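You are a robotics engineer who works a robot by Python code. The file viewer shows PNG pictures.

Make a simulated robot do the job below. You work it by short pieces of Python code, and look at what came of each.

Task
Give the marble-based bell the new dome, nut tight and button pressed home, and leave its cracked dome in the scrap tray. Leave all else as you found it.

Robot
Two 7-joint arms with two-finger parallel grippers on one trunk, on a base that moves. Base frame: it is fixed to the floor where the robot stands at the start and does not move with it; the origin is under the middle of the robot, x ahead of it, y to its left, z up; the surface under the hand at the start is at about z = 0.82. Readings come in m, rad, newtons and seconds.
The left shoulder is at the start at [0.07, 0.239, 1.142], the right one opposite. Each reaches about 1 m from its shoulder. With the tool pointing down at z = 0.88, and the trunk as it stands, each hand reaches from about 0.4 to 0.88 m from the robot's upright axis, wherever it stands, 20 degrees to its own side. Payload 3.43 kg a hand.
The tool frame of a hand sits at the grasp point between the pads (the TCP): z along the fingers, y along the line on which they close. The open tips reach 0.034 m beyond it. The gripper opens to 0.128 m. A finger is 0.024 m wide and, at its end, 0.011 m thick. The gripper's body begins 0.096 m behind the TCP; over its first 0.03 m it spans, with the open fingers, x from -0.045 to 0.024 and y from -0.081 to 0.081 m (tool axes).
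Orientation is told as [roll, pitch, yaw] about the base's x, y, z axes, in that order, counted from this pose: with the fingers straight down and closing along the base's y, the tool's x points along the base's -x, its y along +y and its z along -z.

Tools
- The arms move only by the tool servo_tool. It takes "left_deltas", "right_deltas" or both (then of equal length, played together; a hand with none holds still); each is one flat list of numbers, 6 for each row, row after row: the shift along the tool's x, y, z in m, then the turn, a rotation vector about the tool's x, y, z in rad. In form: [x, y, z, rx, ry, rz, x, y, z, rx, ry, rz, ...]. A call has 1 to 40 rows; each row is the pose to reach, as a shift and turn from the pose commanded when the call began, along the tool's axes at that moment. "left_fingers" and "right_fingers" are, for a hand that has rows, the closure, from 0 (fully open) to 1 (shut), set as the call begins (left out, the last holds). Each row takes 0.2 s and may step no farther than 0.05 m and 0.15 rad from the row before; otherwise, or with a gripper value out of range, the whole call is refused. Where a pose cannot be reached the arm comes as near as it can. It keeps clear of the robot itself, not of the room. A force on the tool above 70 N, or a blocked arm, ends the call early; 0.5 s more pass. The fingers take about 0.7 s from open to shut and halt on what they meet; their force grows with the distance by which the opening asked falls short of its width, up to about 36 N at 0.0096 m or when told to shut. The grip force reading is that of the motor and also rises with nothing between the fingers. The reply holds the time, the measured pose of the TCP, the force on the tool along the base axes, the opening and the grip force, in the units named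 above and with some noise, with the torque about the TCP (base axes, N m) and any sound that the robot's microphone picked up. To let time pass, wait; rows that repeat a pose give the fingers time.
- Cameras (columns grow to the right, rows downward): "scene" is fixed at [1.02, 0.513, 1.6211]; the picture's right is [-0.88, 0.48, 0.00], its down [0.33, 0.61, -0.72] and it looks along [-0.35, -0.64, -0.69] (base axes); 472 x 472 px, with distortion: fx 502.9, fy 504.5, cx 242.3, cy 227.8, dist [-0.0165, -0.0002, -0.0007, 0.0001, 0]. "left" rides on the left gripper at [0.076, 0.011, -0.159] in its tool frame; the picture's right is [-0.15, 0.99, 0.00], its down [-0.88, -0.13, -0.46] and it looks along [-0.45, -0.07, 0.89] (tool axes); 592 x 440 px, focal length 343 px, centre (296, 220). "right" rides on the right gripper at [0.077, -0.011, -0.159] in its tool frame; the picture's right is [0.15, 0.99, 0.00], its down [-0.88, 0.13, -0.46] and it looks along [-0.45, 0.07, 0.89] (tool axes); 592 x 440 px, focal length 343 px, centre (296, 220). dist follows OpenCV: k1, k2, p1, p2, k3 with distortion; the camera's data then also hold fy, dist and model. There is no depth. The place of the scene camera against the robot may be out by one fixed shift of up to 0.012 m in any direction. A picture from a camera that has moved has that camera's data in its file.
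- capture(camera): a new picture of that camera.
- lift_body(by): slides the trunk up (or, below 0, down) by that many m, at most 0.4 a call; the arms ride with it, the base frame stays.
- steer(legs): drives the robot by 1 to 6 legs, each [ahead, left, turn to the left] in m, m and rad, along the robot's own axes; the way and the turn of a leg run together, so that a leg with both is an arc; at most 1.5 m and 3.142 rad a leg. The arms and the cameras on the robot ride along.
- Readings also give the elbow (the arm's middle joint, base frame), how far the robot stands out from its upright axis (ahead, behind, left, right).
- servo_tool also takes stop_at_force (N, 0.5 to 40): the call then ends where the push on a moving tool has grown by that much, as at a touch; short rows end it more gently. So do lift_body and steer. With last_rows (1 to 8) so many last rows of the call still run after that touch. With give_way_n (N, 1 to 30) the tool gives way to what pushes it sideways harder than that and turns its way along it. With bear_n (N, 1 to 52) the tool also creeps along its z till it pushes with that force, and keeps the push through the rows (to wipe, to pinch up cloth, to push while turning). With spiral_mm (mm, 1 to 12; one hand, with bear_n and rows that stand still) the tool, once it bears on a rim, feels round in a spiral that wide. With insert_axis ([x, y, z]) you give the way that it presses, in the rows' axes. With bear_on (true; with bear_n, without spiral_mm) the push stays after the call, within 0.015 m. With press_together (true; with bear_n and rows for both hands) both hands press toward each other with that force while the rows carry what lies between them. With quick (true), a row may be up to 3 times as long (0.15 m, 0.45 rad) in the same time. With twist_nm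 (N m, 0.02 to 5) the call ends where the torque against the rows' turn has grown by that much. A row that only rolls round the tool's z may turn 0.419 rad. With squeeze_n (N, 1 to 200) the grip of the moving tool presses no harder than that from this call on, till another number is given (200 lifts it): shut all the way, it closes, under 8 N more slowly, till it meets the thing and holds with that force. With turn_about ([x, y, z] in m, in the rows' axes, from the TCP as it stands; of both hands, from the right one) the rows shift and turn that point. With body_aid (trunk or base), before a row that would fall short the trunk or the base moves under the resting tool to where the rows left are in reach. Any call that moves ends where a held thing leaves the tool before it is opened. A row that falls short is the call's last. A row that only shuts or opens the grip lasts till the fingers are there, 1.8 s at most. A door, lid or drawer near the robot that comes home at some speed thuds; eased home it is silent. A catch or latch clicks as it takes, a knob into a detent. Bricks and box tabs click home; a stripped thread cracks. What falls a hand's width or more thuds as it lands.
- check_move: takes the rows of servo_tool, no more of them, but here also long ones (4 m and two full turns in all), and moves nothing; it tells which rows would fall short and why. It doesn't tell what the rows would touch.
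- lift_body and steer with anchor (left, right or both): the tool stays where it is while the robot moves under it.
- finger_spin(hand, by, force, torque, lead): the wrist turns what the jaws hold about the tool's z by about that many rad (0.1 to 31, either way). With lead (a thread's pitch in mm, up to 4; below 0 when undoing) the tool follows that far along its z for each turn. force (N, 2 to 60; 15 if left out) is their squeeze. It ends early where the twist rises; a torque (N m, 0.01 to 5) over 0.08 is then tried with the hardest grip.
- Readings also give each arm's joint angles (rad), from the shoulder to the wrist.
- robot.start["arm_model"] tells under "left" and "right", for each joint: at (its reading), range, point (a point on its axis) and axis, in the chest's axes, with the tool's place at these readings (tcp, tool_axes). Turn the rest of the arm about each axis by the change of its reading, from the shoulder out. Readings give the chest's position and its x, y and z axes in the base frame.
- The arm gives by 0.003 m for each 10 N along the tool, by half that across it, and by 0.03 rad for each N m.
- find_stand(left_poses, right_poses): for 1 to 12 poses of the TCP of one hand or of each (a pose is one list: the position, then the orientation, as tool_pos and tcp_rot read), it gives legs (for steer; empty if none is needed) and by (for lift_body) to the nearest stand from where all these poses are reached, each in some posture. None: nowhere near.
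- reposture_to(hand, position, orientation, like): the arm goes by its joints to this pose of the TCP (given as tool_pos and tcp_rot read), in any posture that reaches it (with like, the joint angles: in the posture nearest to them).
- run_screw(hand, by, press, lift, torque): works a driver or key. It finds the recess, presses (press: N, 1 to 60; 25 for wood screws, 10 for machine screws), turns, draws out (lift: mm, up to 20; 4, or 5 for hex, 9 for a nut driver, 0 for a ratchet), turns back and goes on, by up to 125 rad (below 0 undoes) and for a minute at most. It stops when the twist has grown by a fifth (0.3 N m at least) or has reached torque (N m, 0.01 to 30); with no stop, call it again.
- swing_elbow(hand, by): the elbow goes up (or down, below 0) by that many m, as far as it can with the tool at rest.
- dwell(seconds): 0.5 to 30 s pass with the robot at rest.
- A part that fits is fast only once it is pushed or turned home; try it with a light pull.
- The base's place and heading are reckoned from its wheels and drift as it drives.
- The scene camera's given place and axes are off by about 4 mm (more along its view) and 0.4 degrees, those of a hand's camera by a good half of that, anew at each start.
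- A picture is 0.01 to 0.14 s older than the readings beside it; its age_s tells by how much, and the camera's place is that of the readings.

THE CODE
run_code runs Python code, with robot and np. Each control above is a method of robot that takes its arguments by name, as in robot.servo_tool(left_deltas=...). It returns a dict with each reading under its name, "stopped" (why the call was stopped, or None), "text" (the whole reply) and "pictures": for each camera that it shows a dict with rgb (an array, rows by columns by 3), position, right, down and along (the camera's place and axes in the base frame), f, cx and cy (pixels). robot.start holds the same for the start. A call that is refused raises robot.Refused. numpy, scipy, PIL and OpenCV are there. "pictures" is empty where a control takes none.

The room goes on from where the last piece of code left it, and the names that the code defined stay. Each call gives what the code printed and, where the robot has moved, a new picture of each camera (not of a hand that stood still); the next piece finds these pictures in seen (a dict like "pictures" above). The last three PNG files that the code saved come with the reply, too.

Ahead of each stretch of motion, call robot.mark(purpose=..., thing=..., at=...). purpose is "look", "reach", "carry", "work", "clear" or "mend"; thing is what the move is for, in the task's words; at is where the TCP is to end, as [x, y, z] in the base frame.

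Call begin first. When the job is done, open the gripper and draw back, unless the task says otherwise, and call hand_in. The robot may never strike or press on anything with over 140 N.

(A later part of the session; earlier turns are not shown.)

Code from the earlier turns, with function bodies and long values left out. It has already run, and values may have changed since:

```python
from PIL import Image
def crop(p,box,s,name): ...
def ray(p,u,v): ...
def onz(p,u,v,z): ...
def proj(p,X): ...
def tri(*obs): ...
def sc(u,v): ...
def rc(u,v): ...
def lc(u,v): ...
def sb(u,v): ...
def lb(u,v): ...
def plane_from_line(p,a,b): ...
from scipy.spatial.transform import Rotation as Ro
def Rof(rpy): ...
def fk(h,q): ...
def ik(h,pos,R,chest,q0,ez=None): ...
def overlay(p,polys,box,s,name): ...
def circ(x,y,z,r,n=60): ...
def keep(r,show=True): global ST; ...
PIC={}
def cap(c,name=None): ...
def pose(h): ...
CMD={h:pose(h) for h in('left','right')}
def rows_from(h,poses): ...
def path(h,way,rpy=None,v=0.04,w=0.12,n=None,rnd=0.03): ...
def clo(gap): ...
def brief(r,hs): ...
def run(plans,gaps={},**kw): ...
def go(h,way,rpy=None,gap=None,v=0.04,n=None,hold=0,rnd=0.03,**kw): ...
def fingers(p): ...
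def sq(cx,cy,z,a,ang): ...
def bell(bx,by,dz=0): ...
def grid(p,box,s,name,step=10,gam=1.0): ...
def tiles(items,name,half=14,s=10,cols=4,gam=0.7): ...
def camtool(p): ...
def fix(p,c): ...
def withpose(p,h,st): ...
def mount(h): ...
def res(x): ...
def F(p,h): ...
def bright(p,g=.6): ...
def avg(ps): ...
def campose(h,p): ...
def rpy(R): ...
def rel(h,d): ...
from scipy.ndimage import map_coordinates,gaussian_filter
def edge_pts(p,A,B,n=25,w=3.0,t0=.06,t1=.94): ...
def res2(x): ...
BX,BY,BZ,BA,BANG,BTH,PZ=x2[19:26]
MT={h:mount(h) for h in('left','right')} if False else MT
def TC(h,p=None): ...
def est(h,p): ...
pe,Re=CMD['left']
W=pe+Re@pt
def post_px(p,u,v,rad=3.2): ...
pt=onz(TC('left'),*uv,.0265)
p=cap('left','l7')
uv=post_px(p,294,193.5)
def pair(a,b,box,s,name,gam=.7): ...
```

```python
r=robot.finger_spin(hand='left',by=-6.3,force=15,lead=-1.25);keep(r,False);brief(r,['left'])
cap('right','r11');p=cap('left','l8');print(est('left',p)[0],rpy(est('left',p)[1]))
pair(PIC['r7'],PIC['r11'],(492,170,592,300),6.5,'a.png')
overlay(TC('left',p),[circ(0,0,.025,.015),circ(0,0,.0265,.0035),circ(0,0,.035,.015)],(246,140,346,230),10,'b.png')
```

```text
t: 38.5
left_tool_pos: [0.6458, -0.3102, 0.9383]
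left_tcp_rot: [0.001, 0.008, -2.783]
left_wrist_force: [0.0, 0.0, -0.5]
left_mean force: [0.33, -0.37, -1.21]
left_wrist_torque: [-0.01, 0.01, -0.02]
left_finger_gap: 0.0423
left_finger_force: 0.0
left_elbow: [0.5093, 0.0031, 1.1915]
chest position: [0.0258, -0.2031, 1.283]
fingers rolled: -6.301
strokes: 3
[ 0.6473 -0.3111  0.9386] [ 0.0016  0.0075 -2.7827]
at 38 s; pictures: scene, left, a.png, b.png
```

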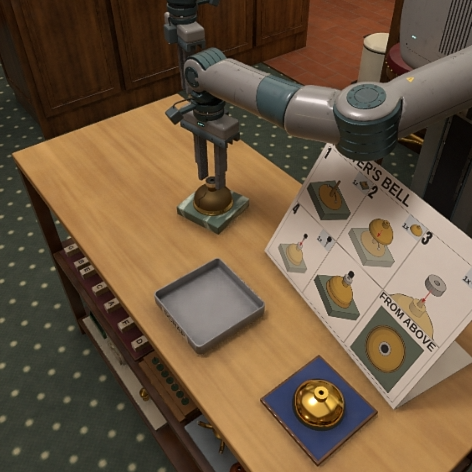

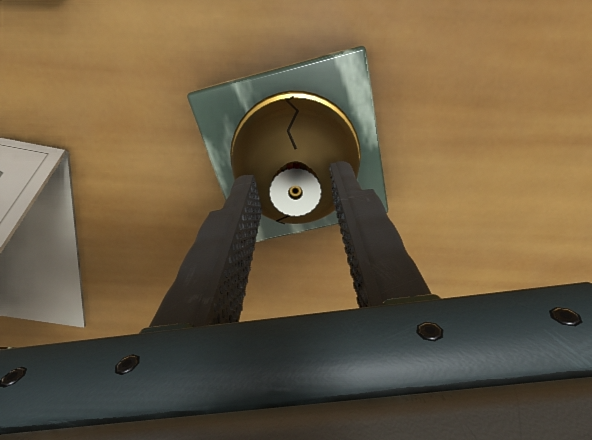

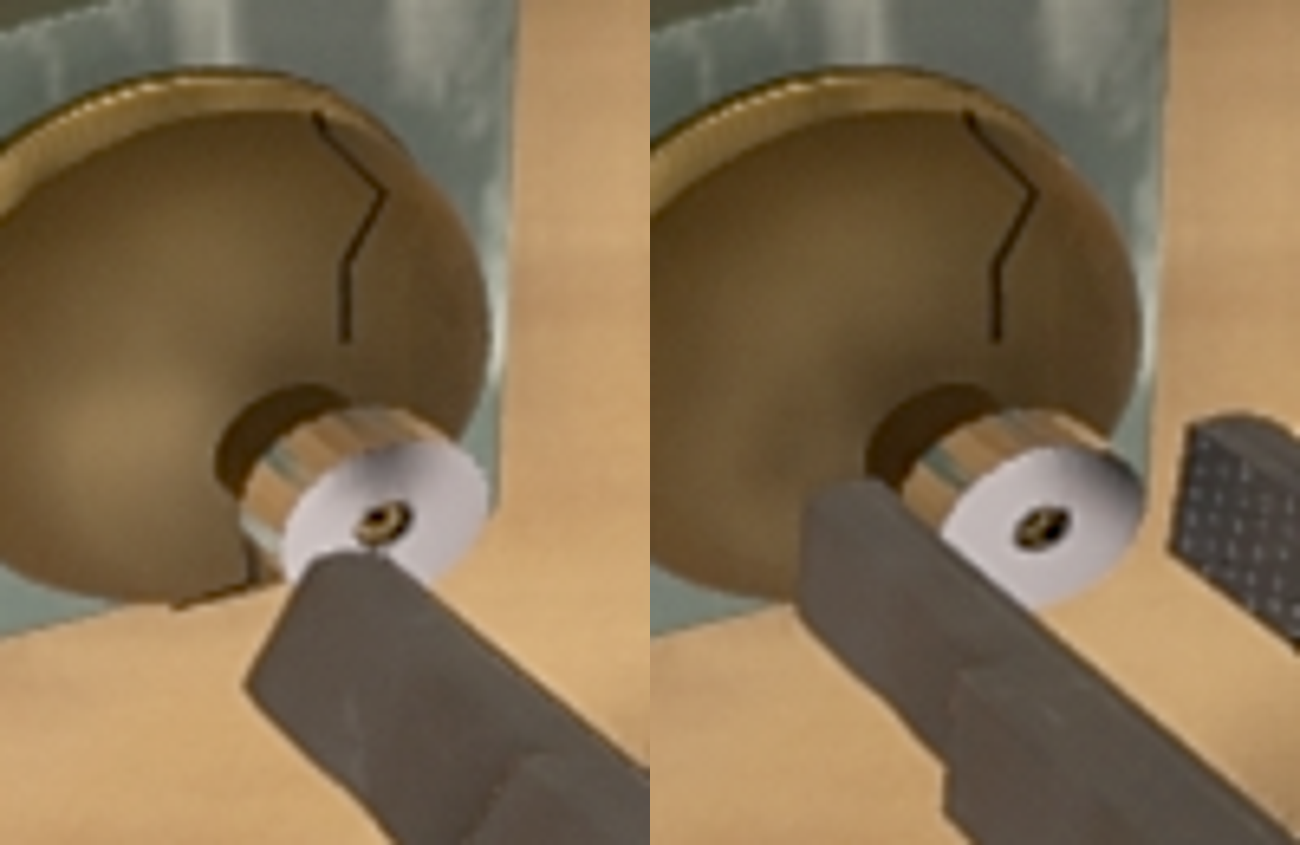

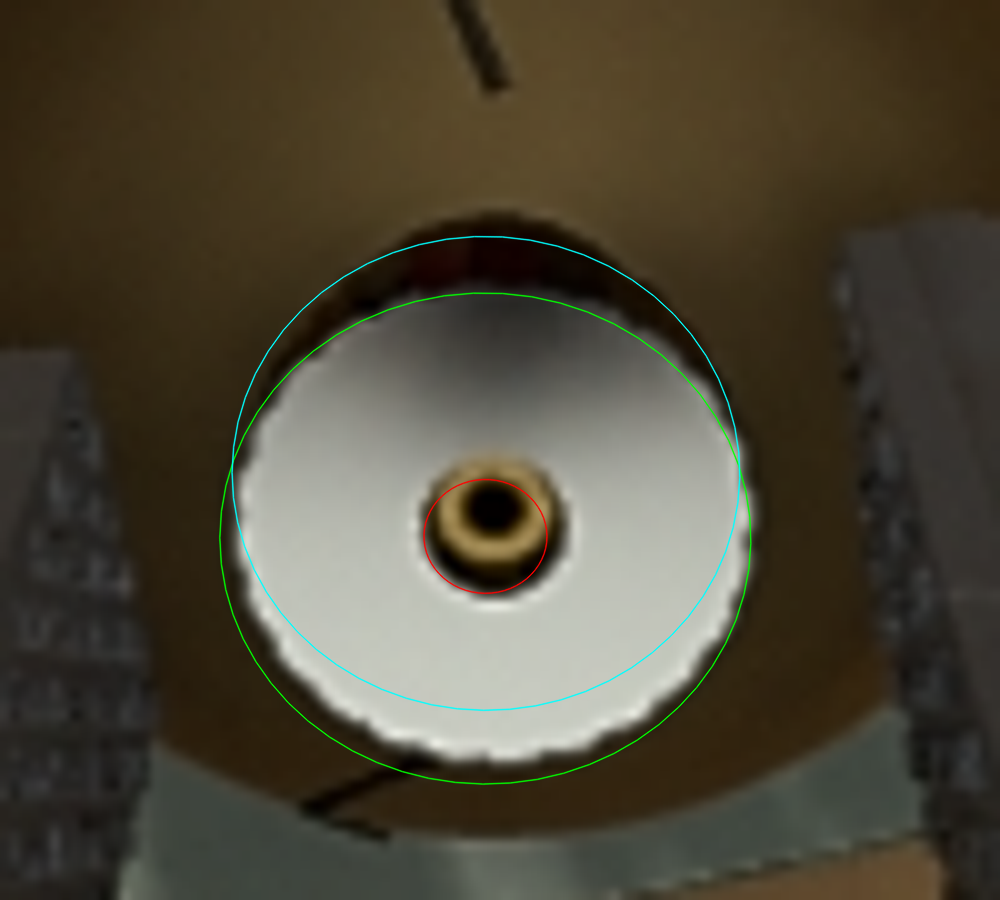

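```python
r=robot.swing_elbow(hand='left',by=0.07);keep(r,False);brief(r,['left'])
p=cap('left','l9');print(est('left',p)[0],rpy(est('left',p)[1]))
uv=post_px(p,295,190.5);pt=onz(TC('left'),*uv,.0295);print(uv,pt)
overlay(TC('left',p),[circ(0,0,.025,.015),circ(0,0,.0265,.0035),circ(0,0,.035,.015)],(246,140,346,230),10,'b.png')
if np.hypot(pt[0]-.0004,pt[1]-.0005)<.001:
    r=robot.finger_spin(hand='left',by=-12.5,force=15,lead=-1.25);keep(r,False);brief(r,['left'])
    cap('right','r12');p=cap('left','l10');print(est('left',p)[0],rpy(est('left',p)[1]))
    pair(PIC['r7'],PIC['r12'],(492,170,592,300),6.5,'a.png')
    overlay(TC('left',p),[circ(0,0,.025,.015),circ(0,0,.0265,.0035),circ(0,0,.035,.015)],(246,140,346,230),10,'b.png')
```

```text
t: 39.7
left_tool_pos: [0.6454, -0.312, 0.9387]
left_tcp_rot: [0.001, 0.008, -2.783]
left_wrist_force: [-0.4, -0.6, 0.0]
left_wrist_torque: [0.01, 0.03, 0.03]
left_finger_gap: 0.0423
left_finger_force: 0.1
left_elbow: [0.5175, -0.0074, 1.2681]
chest position: [0.0255, -0.2032, 1.2832]
[ 0.6461 -0.312   0.9387] [ 0.0021  0.0081 -2.7831]
(np.float64(294.19143488032336), np.float64(189.30951457034104)) [0.0011 0.0002 0.0295]
t: 76.3
left_tool_pos: [0.6462, -0.3103, 0.9433]
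left_tcp_rot: [0.001, 0.007, -2.852]
left_wrist_force: [-0.1, -0.2, 0.4]
left_mean force: [-0.37, -0.78, -0.92]
left_wrist_torque: [0.0, -0.02, 0.02]
left_finger_gap: 0.0423
left_finger_force: 0.1
left_elbow: [0.5147, 0.0006, 1.238]
chest position: [0.0266, -0.2027, 1.2841]
fingers rolled: -12.497
strokes: 5
[ 0.6472 -0.3118  0.9427] [ 0.0017  0.0073 -2.851 ]
at 76 s; pictures: scene, left, a.png, b.png
```

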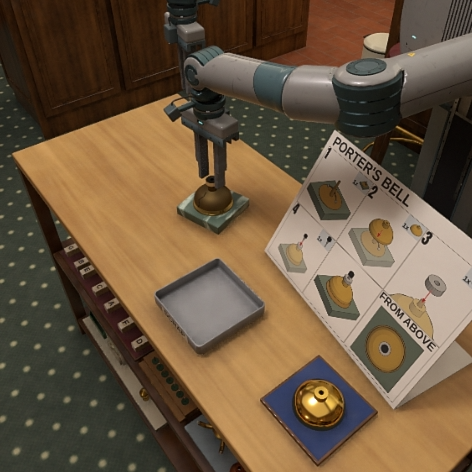

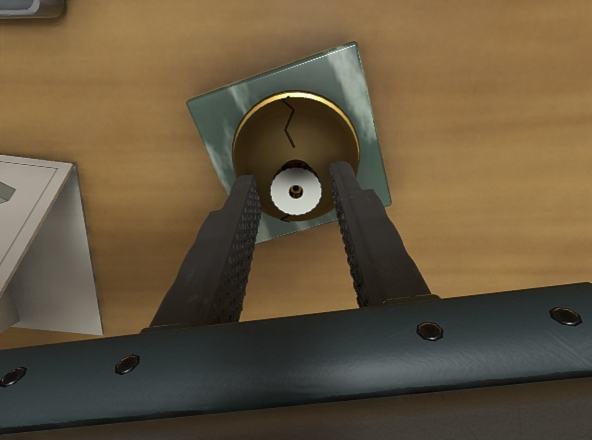

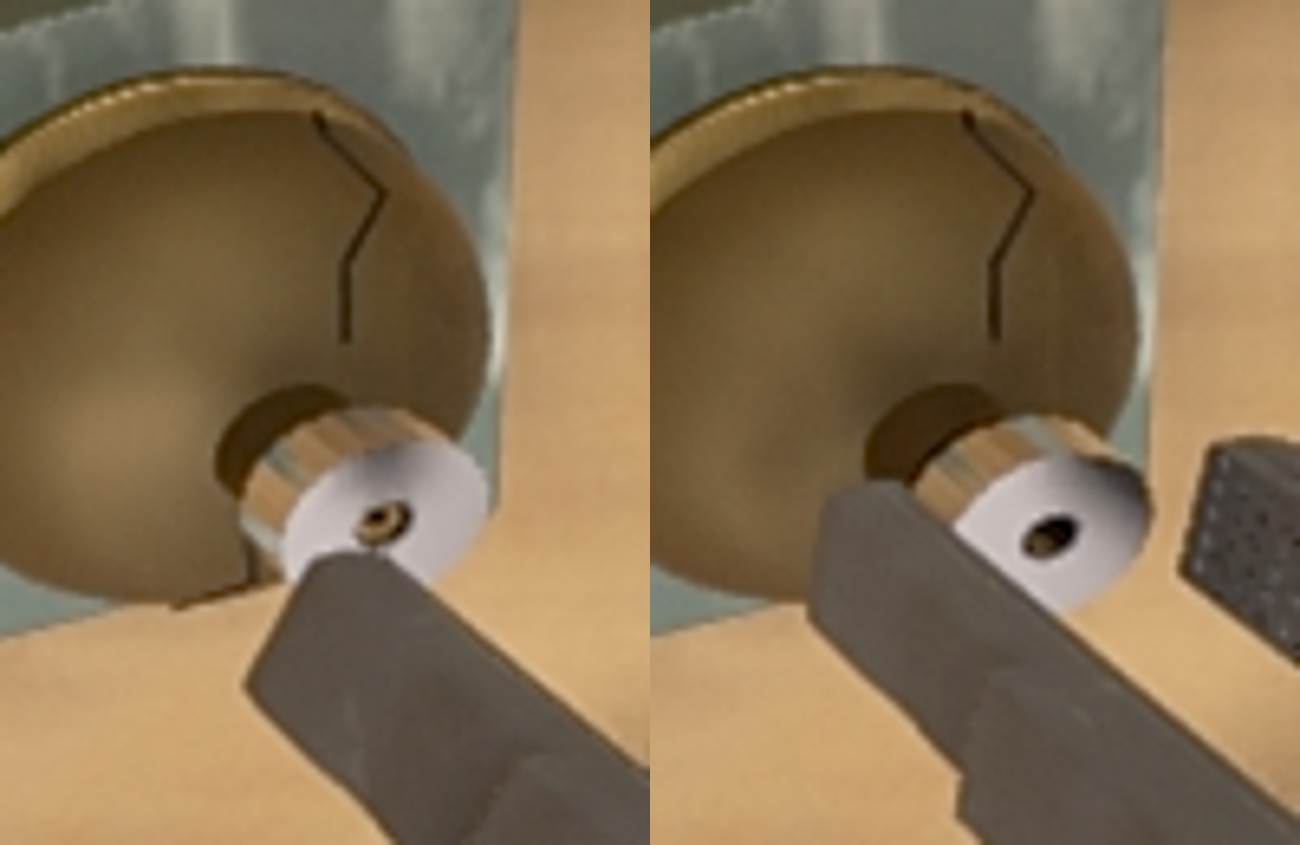

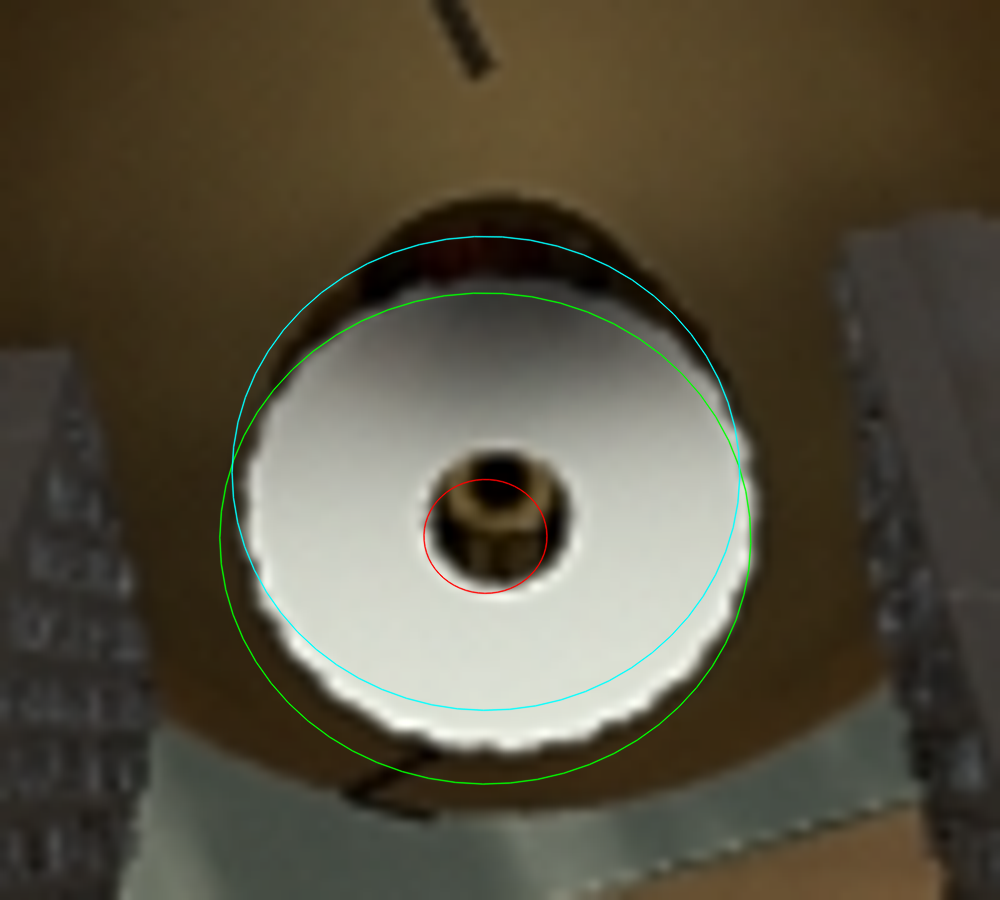

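```python
def spinpath(h,to,yaw0,yaw1,n):
    p0,Rc=CMD[h];a0=rpy(Rc);out=[]
    t=np.linspace(0,1,201);vel=np.clip(np.minimum(t,1-t)/0.12,0,1);s=np.cumsum(vel);s/=s[-1]
    for k in range(1,n+1):
        u=np.interp(k/n,t,s)
        out.append((p0+(np.array(to)-p0)*u,Rc@Ro.from_rotvec([0,0,-(yaw1-yaw0)*u]).as_matrix()))
    return out
CMD['left']=est('left',PIC['l10'])
pe,Re=CMD['left']
to=pe+Re@np.array([-.0004,.0003,.0045])
ps=spinpath('left',to,3.43,0.35,10)
try: r=run({'left':ps})
except robot.Refused as e:
    print(e); r=run({'left':[(to,Re)]+[(to,q[1]) for q in ps]})
p=cap('left','l11');print(est('left',p)[0],rpy(est('left',p)[1]))
overlay(TC('left',p),[circ(.0004,.0005,.025,.0145),circ(.0004,.0005,.025,.0043),circ(.0004,.0005,.035,.0145)],(246,140,346,230),10,'b.png')
```

```text
t: 78.8
left_tool_pos: [0.6439, -0.311, 0.9392]
left_tcp_rot: [-0.005, -0.008, 0.347]
left_wrist_force: [-0.1, -0.9, 0.4]
left_wrist_torque: [0.0, -0.01, 0.01]
left_finger_gap: 0.0423
left_finger_force: 0.0
left_elbow: [0.517, 0.0006, 1.2459]
left joints allow a turn about the tool's z of: [1.396, -4.538]
chest position: [0.0266, -0.2029, 1.284]
[ 0.6442 -0.3115  0.9393] [-0.0046 -0.0083  0.3493]
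at 79 s; pictures: scene, left, b.png
```

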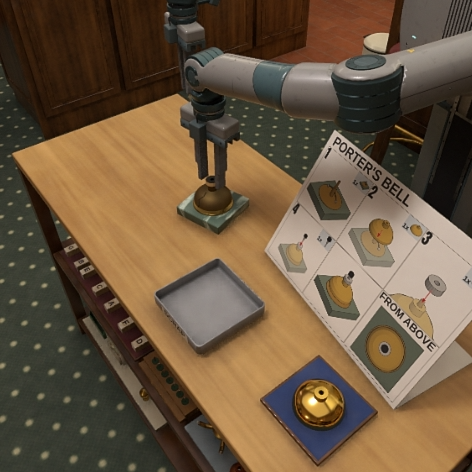

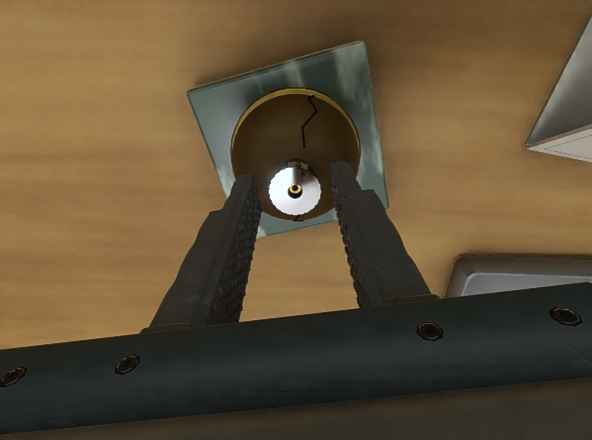

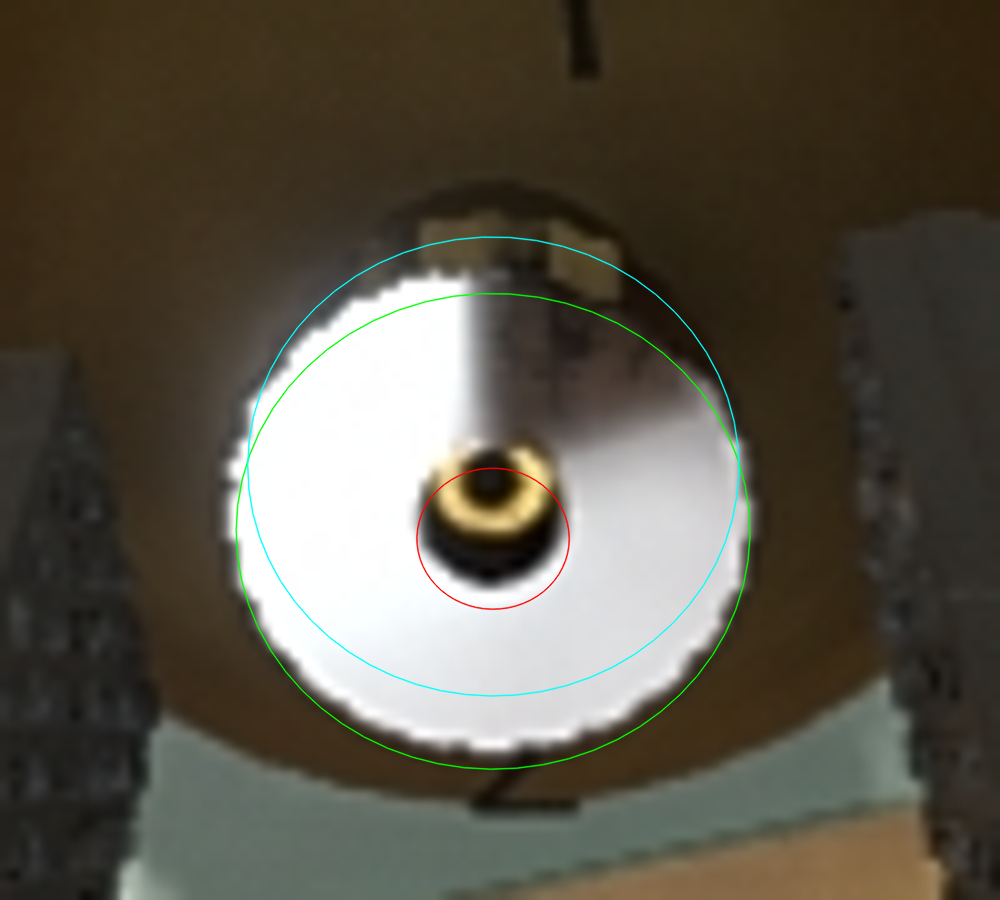

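```python
CMD['left']=est('left',PIC['l11']);pe,Re=CMD['left']
Rn=Rof([0,-0.002,0.35]);c=pe+Re@np.array([.0009,0,.03])
r=run({'left':[(c-Rn@np.array([0,0,.03]),Rn)]},{'left':0.038})
r=robot.finger_spin(hand='left',by=-25.0,force=15,lead=-1.25);keep(r,False);brief(r,['left'])
cap('right','r13');p=cap('left','l12');print(est('left',p)[0],rpy(est('left',p)[1]))
pair(PIC['r7'],PIC['r13'],(492,170,592,300),6.5,'a.png')
overlay(TC('left',p),[circ(.0004,.0005,.025,.0145),circ(.0004,.0005,.025,.0043),circ(.0004,.0005,.035,.0145)],(246,140,346,230),10,'b.png')
```

```text
t: 79.5
left_tool_pos: [0.6437, -0.311, 0.9391]
left_tcp_rot: [0.005, -0.002, 0.35]
left_wrist_force: [0.1, -0.8, -0.3]
left_wrist_torque: [0.01, 0.0, -0.02]
left_finger_gap: 0.0381
left_finger_force: 0.0
left_elbow: [0.5179, -0.0023, 1.2408]
left joints allow a turn about the tool's z of: [1.396, -4.538]
chest position: [0.0266, -0.2029, 1.284]
t: 95.1
left_tool_pos: [0.646, -0.3115, 0.9465]
left_tcp_rot: [-0.004, -0.001, -1.74]
left_wrist_force: [-0.1, -0.5, -0.3]
left_wrist_torque: [0.0, -0.01, -0.02]
left_finger_gap: 0.0272
left_finger_force: 13.6
left_elbow: [0.5129, 0.0047, 1.2234]
chest position: [0.0267, -0.2028, 1.284]
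fingers rolled: -7.33
strokes: 3
stopped: it has come off its thread and is still held
[ 0.6471 -0.3121  0.9459] [-0.0034 -0.0007 -1.7379]
at 95 s; pictures: scene, left, a.png, b.png
```

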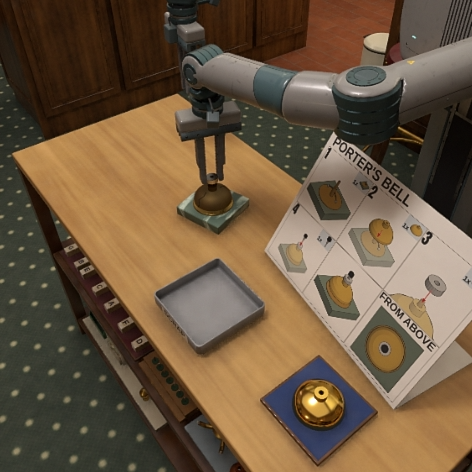

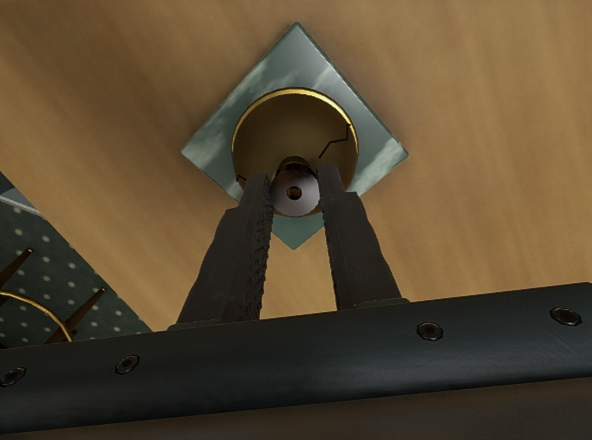

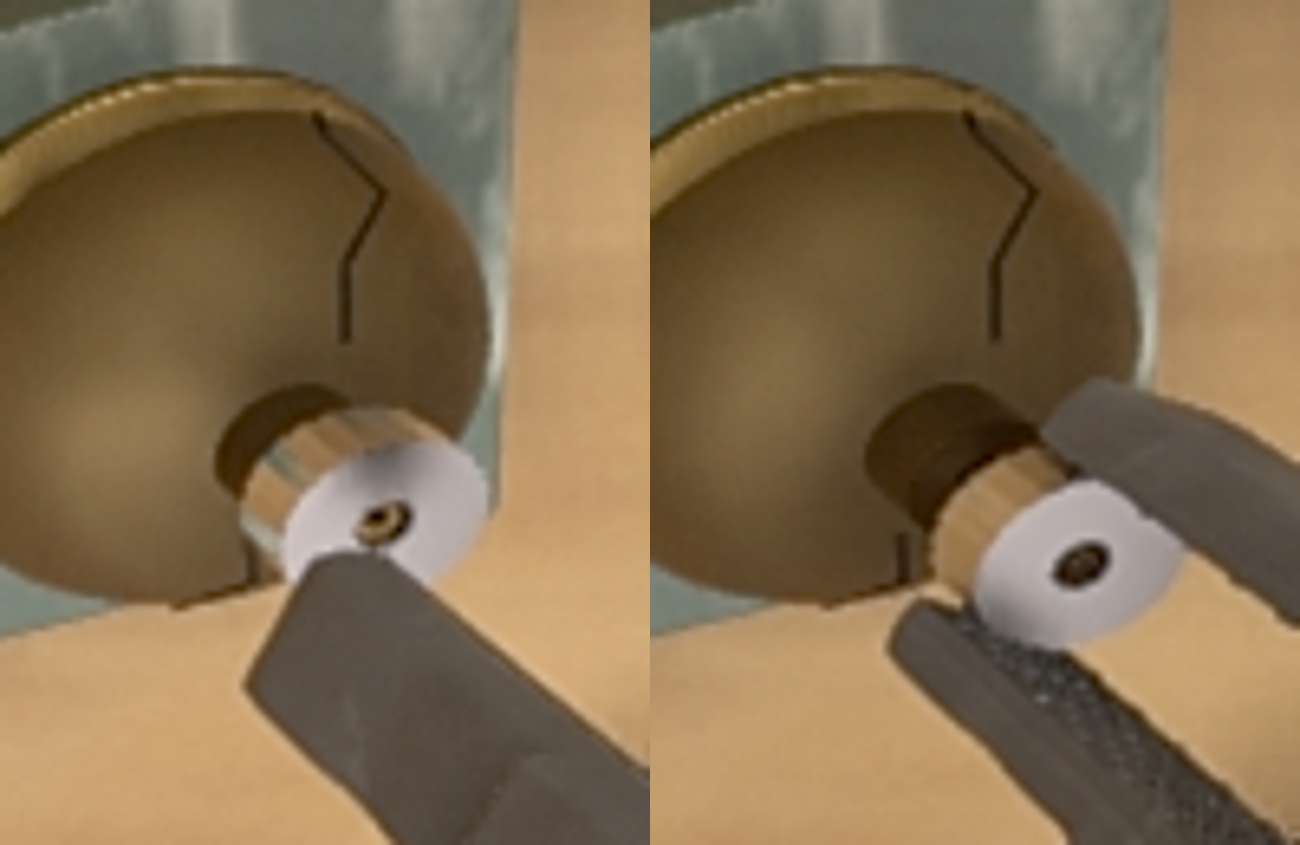

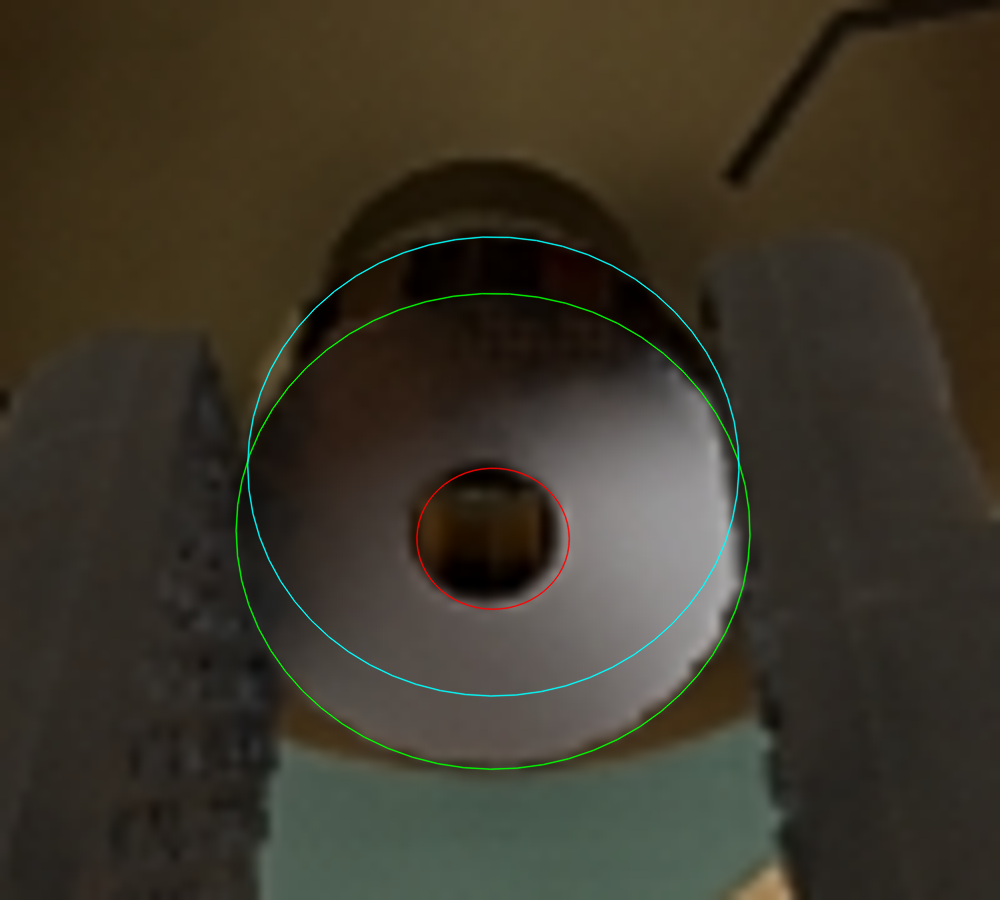

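```python
YW=4.2
NX,NY=0.672,-0.170
CMD['left']=est('left',PIC['l12'])
robot.mark(purpose="carry",thing="the bell's nut",at=[NX,NY,0.858])
r=go('left',[rel('left',[0,0,.028]),[NX,NY,0.965],[NX,NY,0.872]],[0,0,YW],v=0.03,rnd=0.04)
p=cap('left','l13');cap('right','r14');print(est('left',p)[0],rpy(est('left',p)[1]))
grid(PIC['r14'],(492,170,592,300),7,'a.png',gam=.7);
```

```text
t: 97.8
left_tool_pos: [0.6687, -0.1691, 0.8727]
left_tcp_rot: [0.0, -0.001, -2.083]
left_wrist_force: [0.4, 0.3, -0.1]
left_wrist_torque: [0.0, -0.01, 0.02]
left_finger_gap: 0.0271
left_finger_force: 20.6
left_elbow: [0.4992, 0.1156, 1.1829]
left joints allow a turn about the tool's z of: [5.061, -0.873]
chest position: [0.0258, -0.2027, 1.283]
[ 0.67  -0.17   0.872] [ 0.0008 -0.0009 -2.0818]
at 98 s; pictures: scene, left, a.png
```

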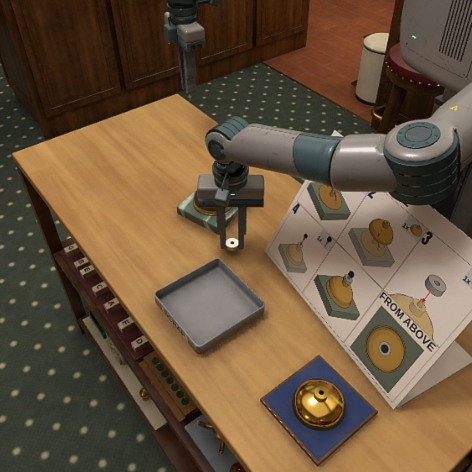

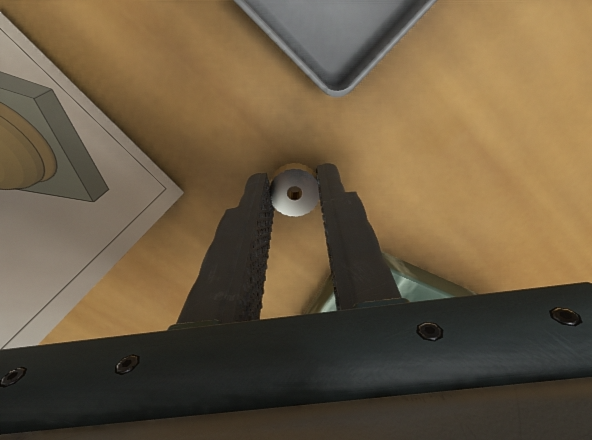

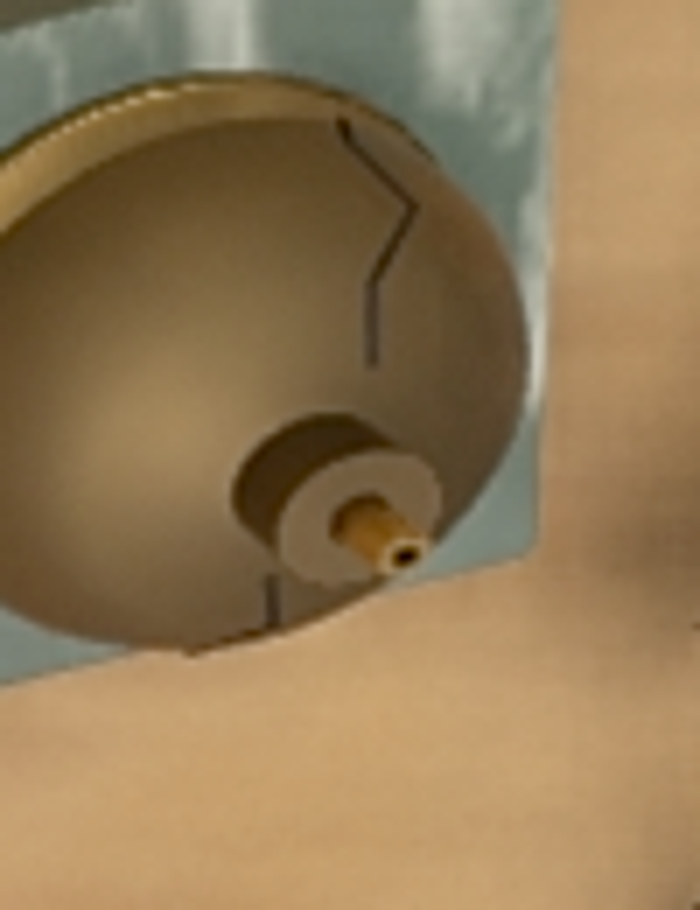

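```python
r=go('left',[rel('left',[0,0,-.022])],n=10,stop_at_force=3)
p=cap('left','l14');print(est('left',p)[0],rpy(est('left',p)[1]))
```

```text
t: 100.0
left_tool_pos: [0.6696, -0.1684, 0.8588]
left_tcp_rot: [0.0, 0.0, -2.081]
left_wrist_force: [0.0, 0.2, 0.3]
left_wrist_torque: [0.0, -0.01, 0.02]
left_finger_gap: 0.0271
left_finger_force: 20.4
left_elbow: [0.4987, 0.1164, 1.1792]
left joints allow a turn about the tool's z of: [5.061, -0.873]
chest position: [0.0258, -0.2026, 1.2829]
stopped in row 8 (left hand): the force on the tool changed by as much as was asked; the commanded pose now lies on the row's line, as far along as the tool got
[ 0.6715 -0.169   0.8583] [-0.0006 -0.001  -2.0808]
at 100 s; pictures: scene, left
```

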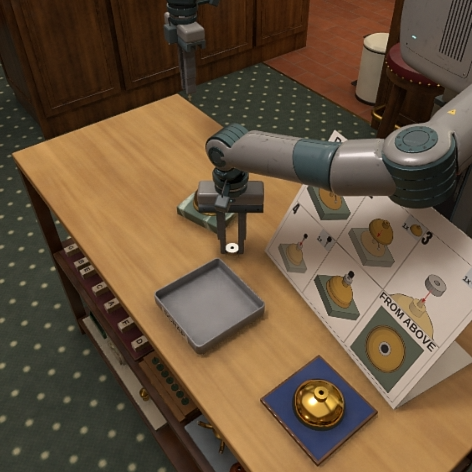

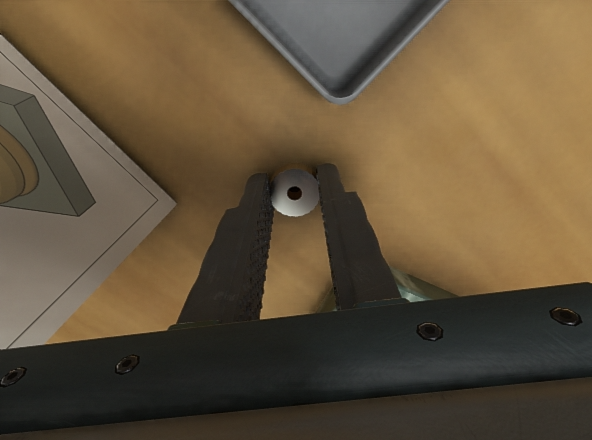

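```python
CMD['left']=est('left',PIC['l14']);NUT_DOWN=CMD['left']
robot.mark(purpose="clear",thing="the bell's nut",at=[float(v) for v in NUT_DOWN[0]])
r=run({'left':[CMD['left']]},{'left':0.042})
AX,AY=0.6463,-0.3115
robot.mark(purpose="reach",thing="the cracked dome",at=[AX,AY,0.924])
r=go('left',[rel('left',[0,0,.11]),[AX,AY,0.975],[AX,AY,0.925]],[0,0,YW],v=0.032,rnd=0.04)
p=cap('left','l15');cap('right','r15');print(est('left',p)[0],rpy(est('left',p)[1]))
z=est('left',p)[0][2]
overlay(bright(TC('left',p),.7),[circ(.0004,.0003,z-PZ,.0035),circ(.0004,.0003,z-.9,.0108),circ(.0004,.0003,z-.8875,.0108)],(246,140,346,230),10,'b.png')
grid(PIC['r15'],(492,170,592,300),7,'a.png',gam=.7);
```

```text
t: 100.5
left_tool_pos: [0.6691, -0.1686, 0.8587]
left_tcp_rot: [-0.002, 0.0, -2.081]
left_wrist_force: [-0.1, 0.7, 0.2]
left_mean force: [0.3, 0.01, -0.52]
left_wrist_torque: [0.0, 0.02, 0.0]
left_finger_gap: 0.0419
left_finger_force: 0.0
left_elbow: [0.4987, 0.1164, 1.1792]
left joints allow a turn about the tool's z of: [5.061, -0.873]
chest position: [0.0257, -0.2026, 1.283]
t: 103.3
left_tool_pos: [0.6425, -0.3129, 0.9263]
left_tcp_rot: [-0.002, 0.0, -2.081]
left_wrist_force: [-0.2, 0.0, 0.3]
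left_wrist_torque: [-0.02, 0.0, 0.0]
left_finger_gap: 0.0419
left_finger_force: 0.0
left_elbow: [0.5112, 0.0018, 1.2082]
left joints allow a turn about the tool's z of: [5.236, -0.698]
chest position: [0.0256, -0.2016, 1.2827]
[ 0.6443 -0.3128  0.9262] [-0.0006  0.0002 -2.0807]
at 103 s; pictures: scene, left, b.png, a.png
```

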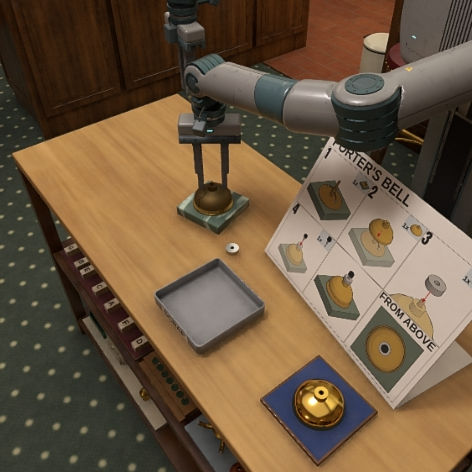

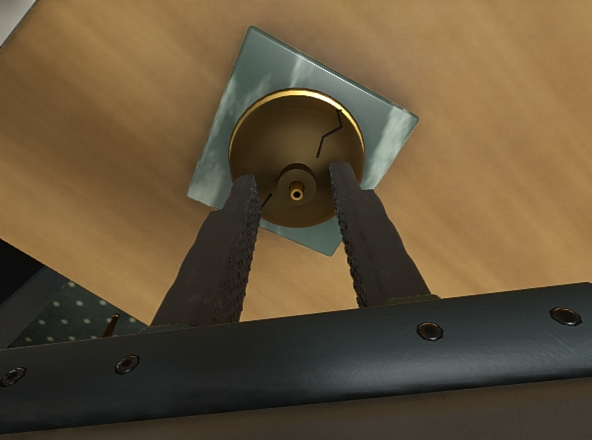

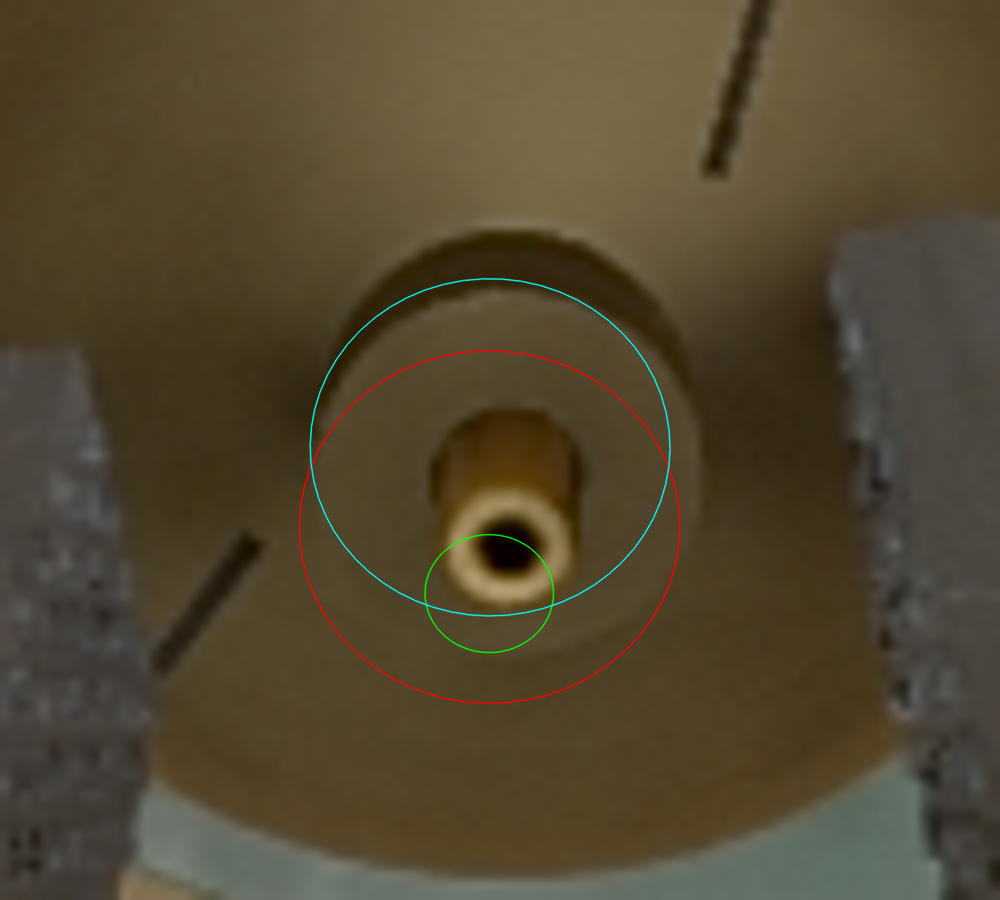

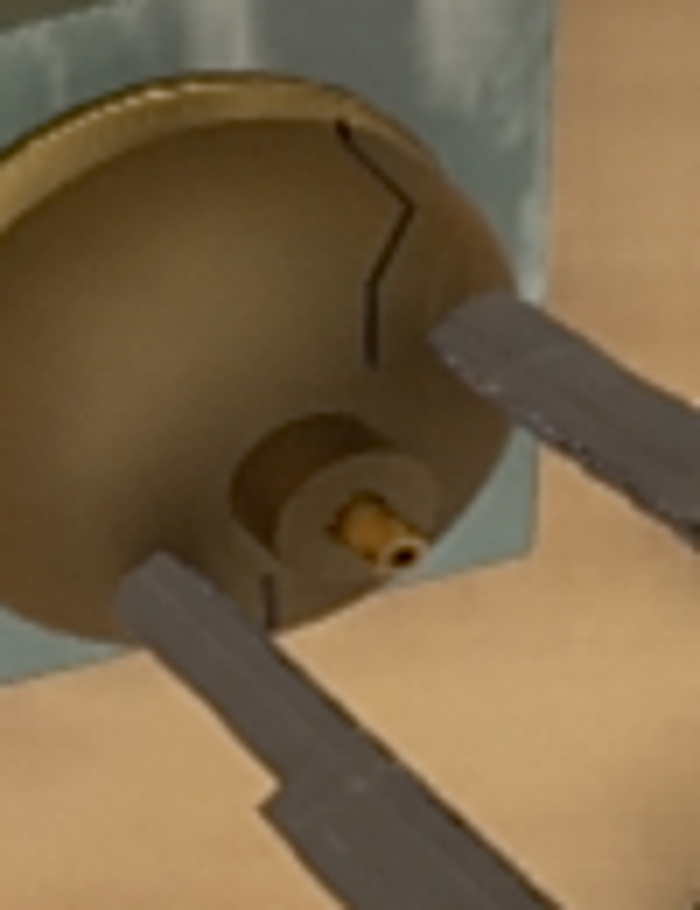

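```python
def est(h,p): return np.array(p['tcp']),Rof(p['rot'])
p=PIC['l15'];uv=post_px(p,296.5,194);pt=onz(TC('left'),*uv,p['tcp'][2]-PZ);print(uv,pt)
CMD['left']=est('left',p);pe,Re=CMD['left']
r=go('left',[pe+Re@np.array([pt[0]-.0004,pt[1]-.0002,.0025])],gap=0,n=2,hold=4,squeeze_n=22)
p=cap('left','l16');cap('right','r16');uv=post_px(p,294.5,200);print(uv,onz(TC('left'),*uv,p['tcp'][2]-PZ))
DOME_POSE=est('left',p)
grid(p,(246,140,346,230),10,'b.png',gam=.7)
robot.mark(purpose="carry",thing="the cracked dome",at=[0.775,-0.056,0.895])
r=go('left',[rel('left',[0,0,.03])],n=8,stop_at_force=7)
cap('right','r17');cap('left','l17')
grid(PIC['r17'],(432,130,592,310),5,'a.png',gam=.7);
```

```text
(np.float64(296.44996545113776), np.float64(194.2174826191778)) [0.0029 0.0018 0.0174]
t: 105.1
left_tool_pos: [0.6481, -0.3102, 0.9212]
left_tcp_rot: [-0.002, 0.0, -2.083]
left_wrist_force: [-1.1, 2.0, -0.3]
left_mean force: [-0.7, 0.81, 0.34]
left_wrist_torque: [0.03, 0.04, -0.01]
left_finger_gap: 0.0214
left_finger_force: 21.4
left_elbow: [0.5124, 0.0006, 1.2075]
left joints allow a turn about the tool's z of: [5.236, -0.698]
chest position: [0.0254, -0.2013, 1.2827]
(np.float64(296.9587415993952), np.float64(196.5920006596604)) [0.0037 0.0022 0.0123]
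t: 107.3
left_tool_pos: [0.6474, -0.3108, 0.9516]
left_tcp_rot: [0.0, 0.0, -2.083]
left_wrist_force: [0.1, 0.5, -1.3]
left_wrist_torque: [0.01, 0.0, 0.01]
left_finger_gap: 0.0214
left_finger_force: 21.1
left_elbow: [0.5166, 0.0022, 1.2287]
left joints allow a turn about the tool's z of: [5.236, -0.698]
chest position: [0.0259, -0.2016, 1.2827]
at 107 s; pictures: scene, left, b.png, a.png
```

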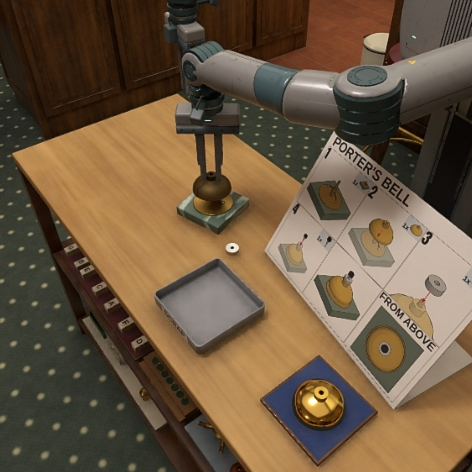

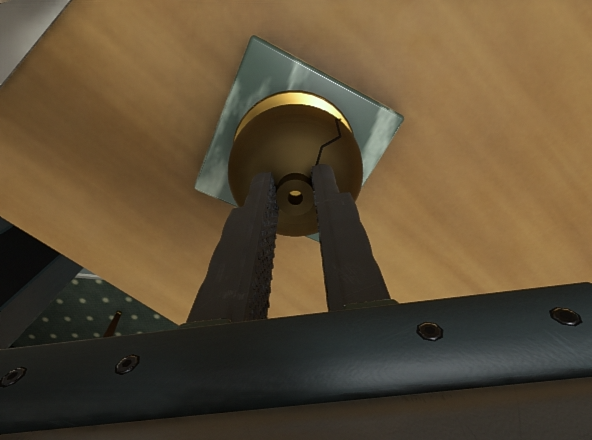

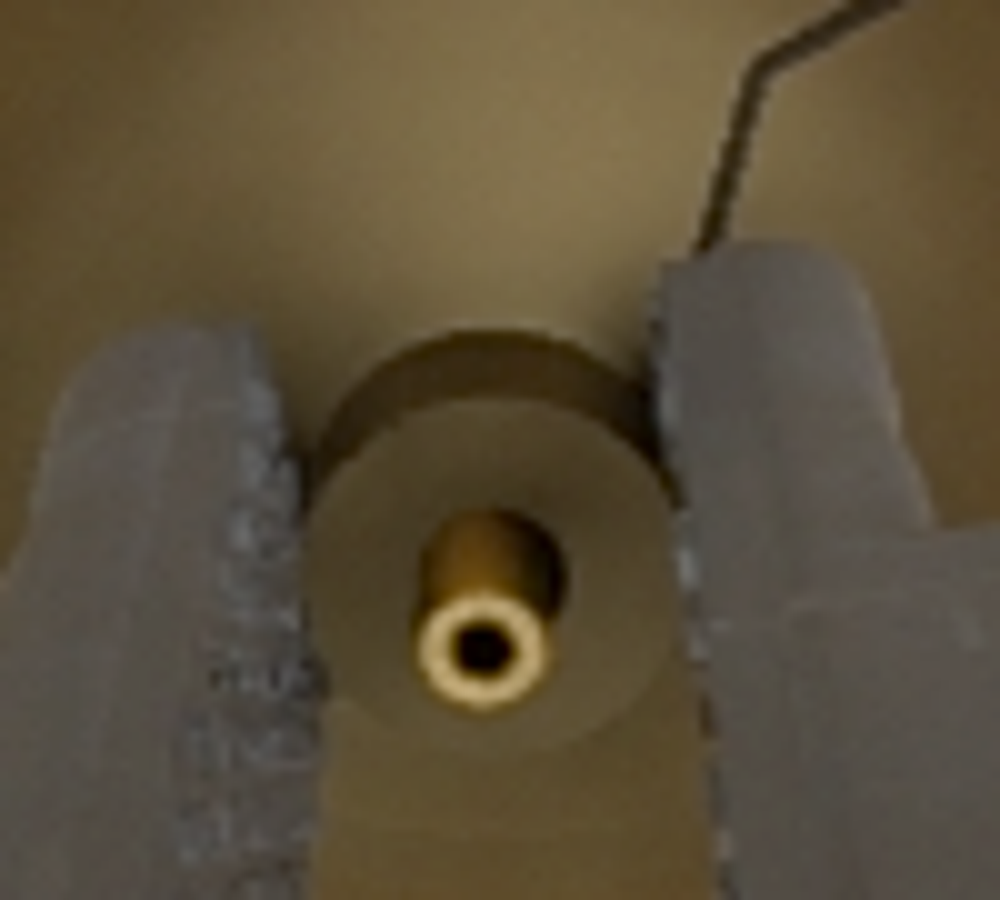

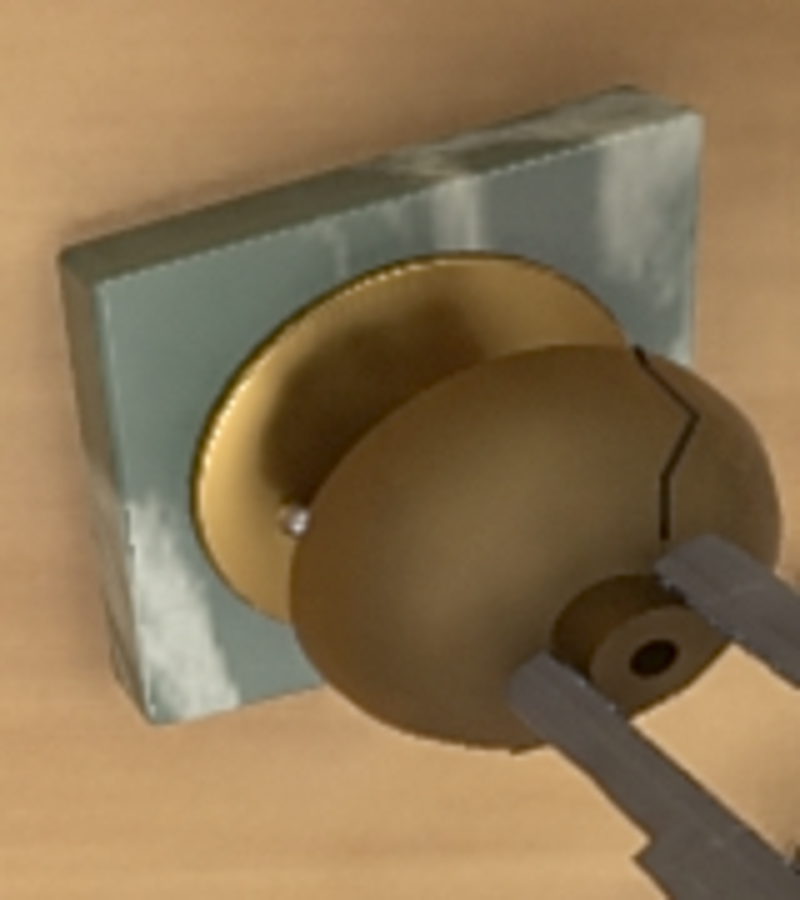

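```python
TX,TY=0.777,-0.056
r=go('left',[rel('left',[0,0,.065]),[TX,TY,1.0],[TX,TY,0.912]],v=0.032,rnd=0.03)
p=cap('left','l18');cap('right','r18')
grid(PIC['r18'],(432,130,592,310),6,'a.png',gam=.7)
if not r['stopped']:
    r=go('left',[rel('left',[0,0,-.03])],n=12,stop_at_force=3)
    p=cap('left','l19')
```

```text
t: 111.0
left_tool_pos: [0.7817, -0.0566, 0.9125]
left_tcp_rot: [0.0, 0.0, -2.083]
left_wrist_force: [-0.2, 0.4, -2.5]
left_wrist_torque: [0.02, 0.01, 0.02]
left_finger_gap: 0.0214
left_finger_force: 20.6
left_elbow: [0.5026, 0.1346, 1.2103]
left joints allow a turn about the tool's z of: [4.712, -1.222]
chest position: [0.0272, -0.2007, 1.2834]
t: 113.5
left_tool_pos: [0.7801, -0.0566, 0.8906]
left_tcp_rot: [0.0, 0.0, -2.083]
left_wrist_force: [0.1, 0.8, -1.1]
left_wrist_torque: [0.01, 0.01, -0.01]
left_finger_gap: 0.0214
left_finger_force: 20.2
left_elbow: [0.5038, 0.131, 1.1964]
left joints allow a turn about the tool's z of: [4.712, -1.222]
chest position: [0.0274, -0.2007, 1.2833]
stopped in row 10 (left hand): the force on the tool changed by as much as was asked; the commanded pose now lies on the row's line, as far along as the tool got
at 114 s; pictures: scene, left, a.png
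```

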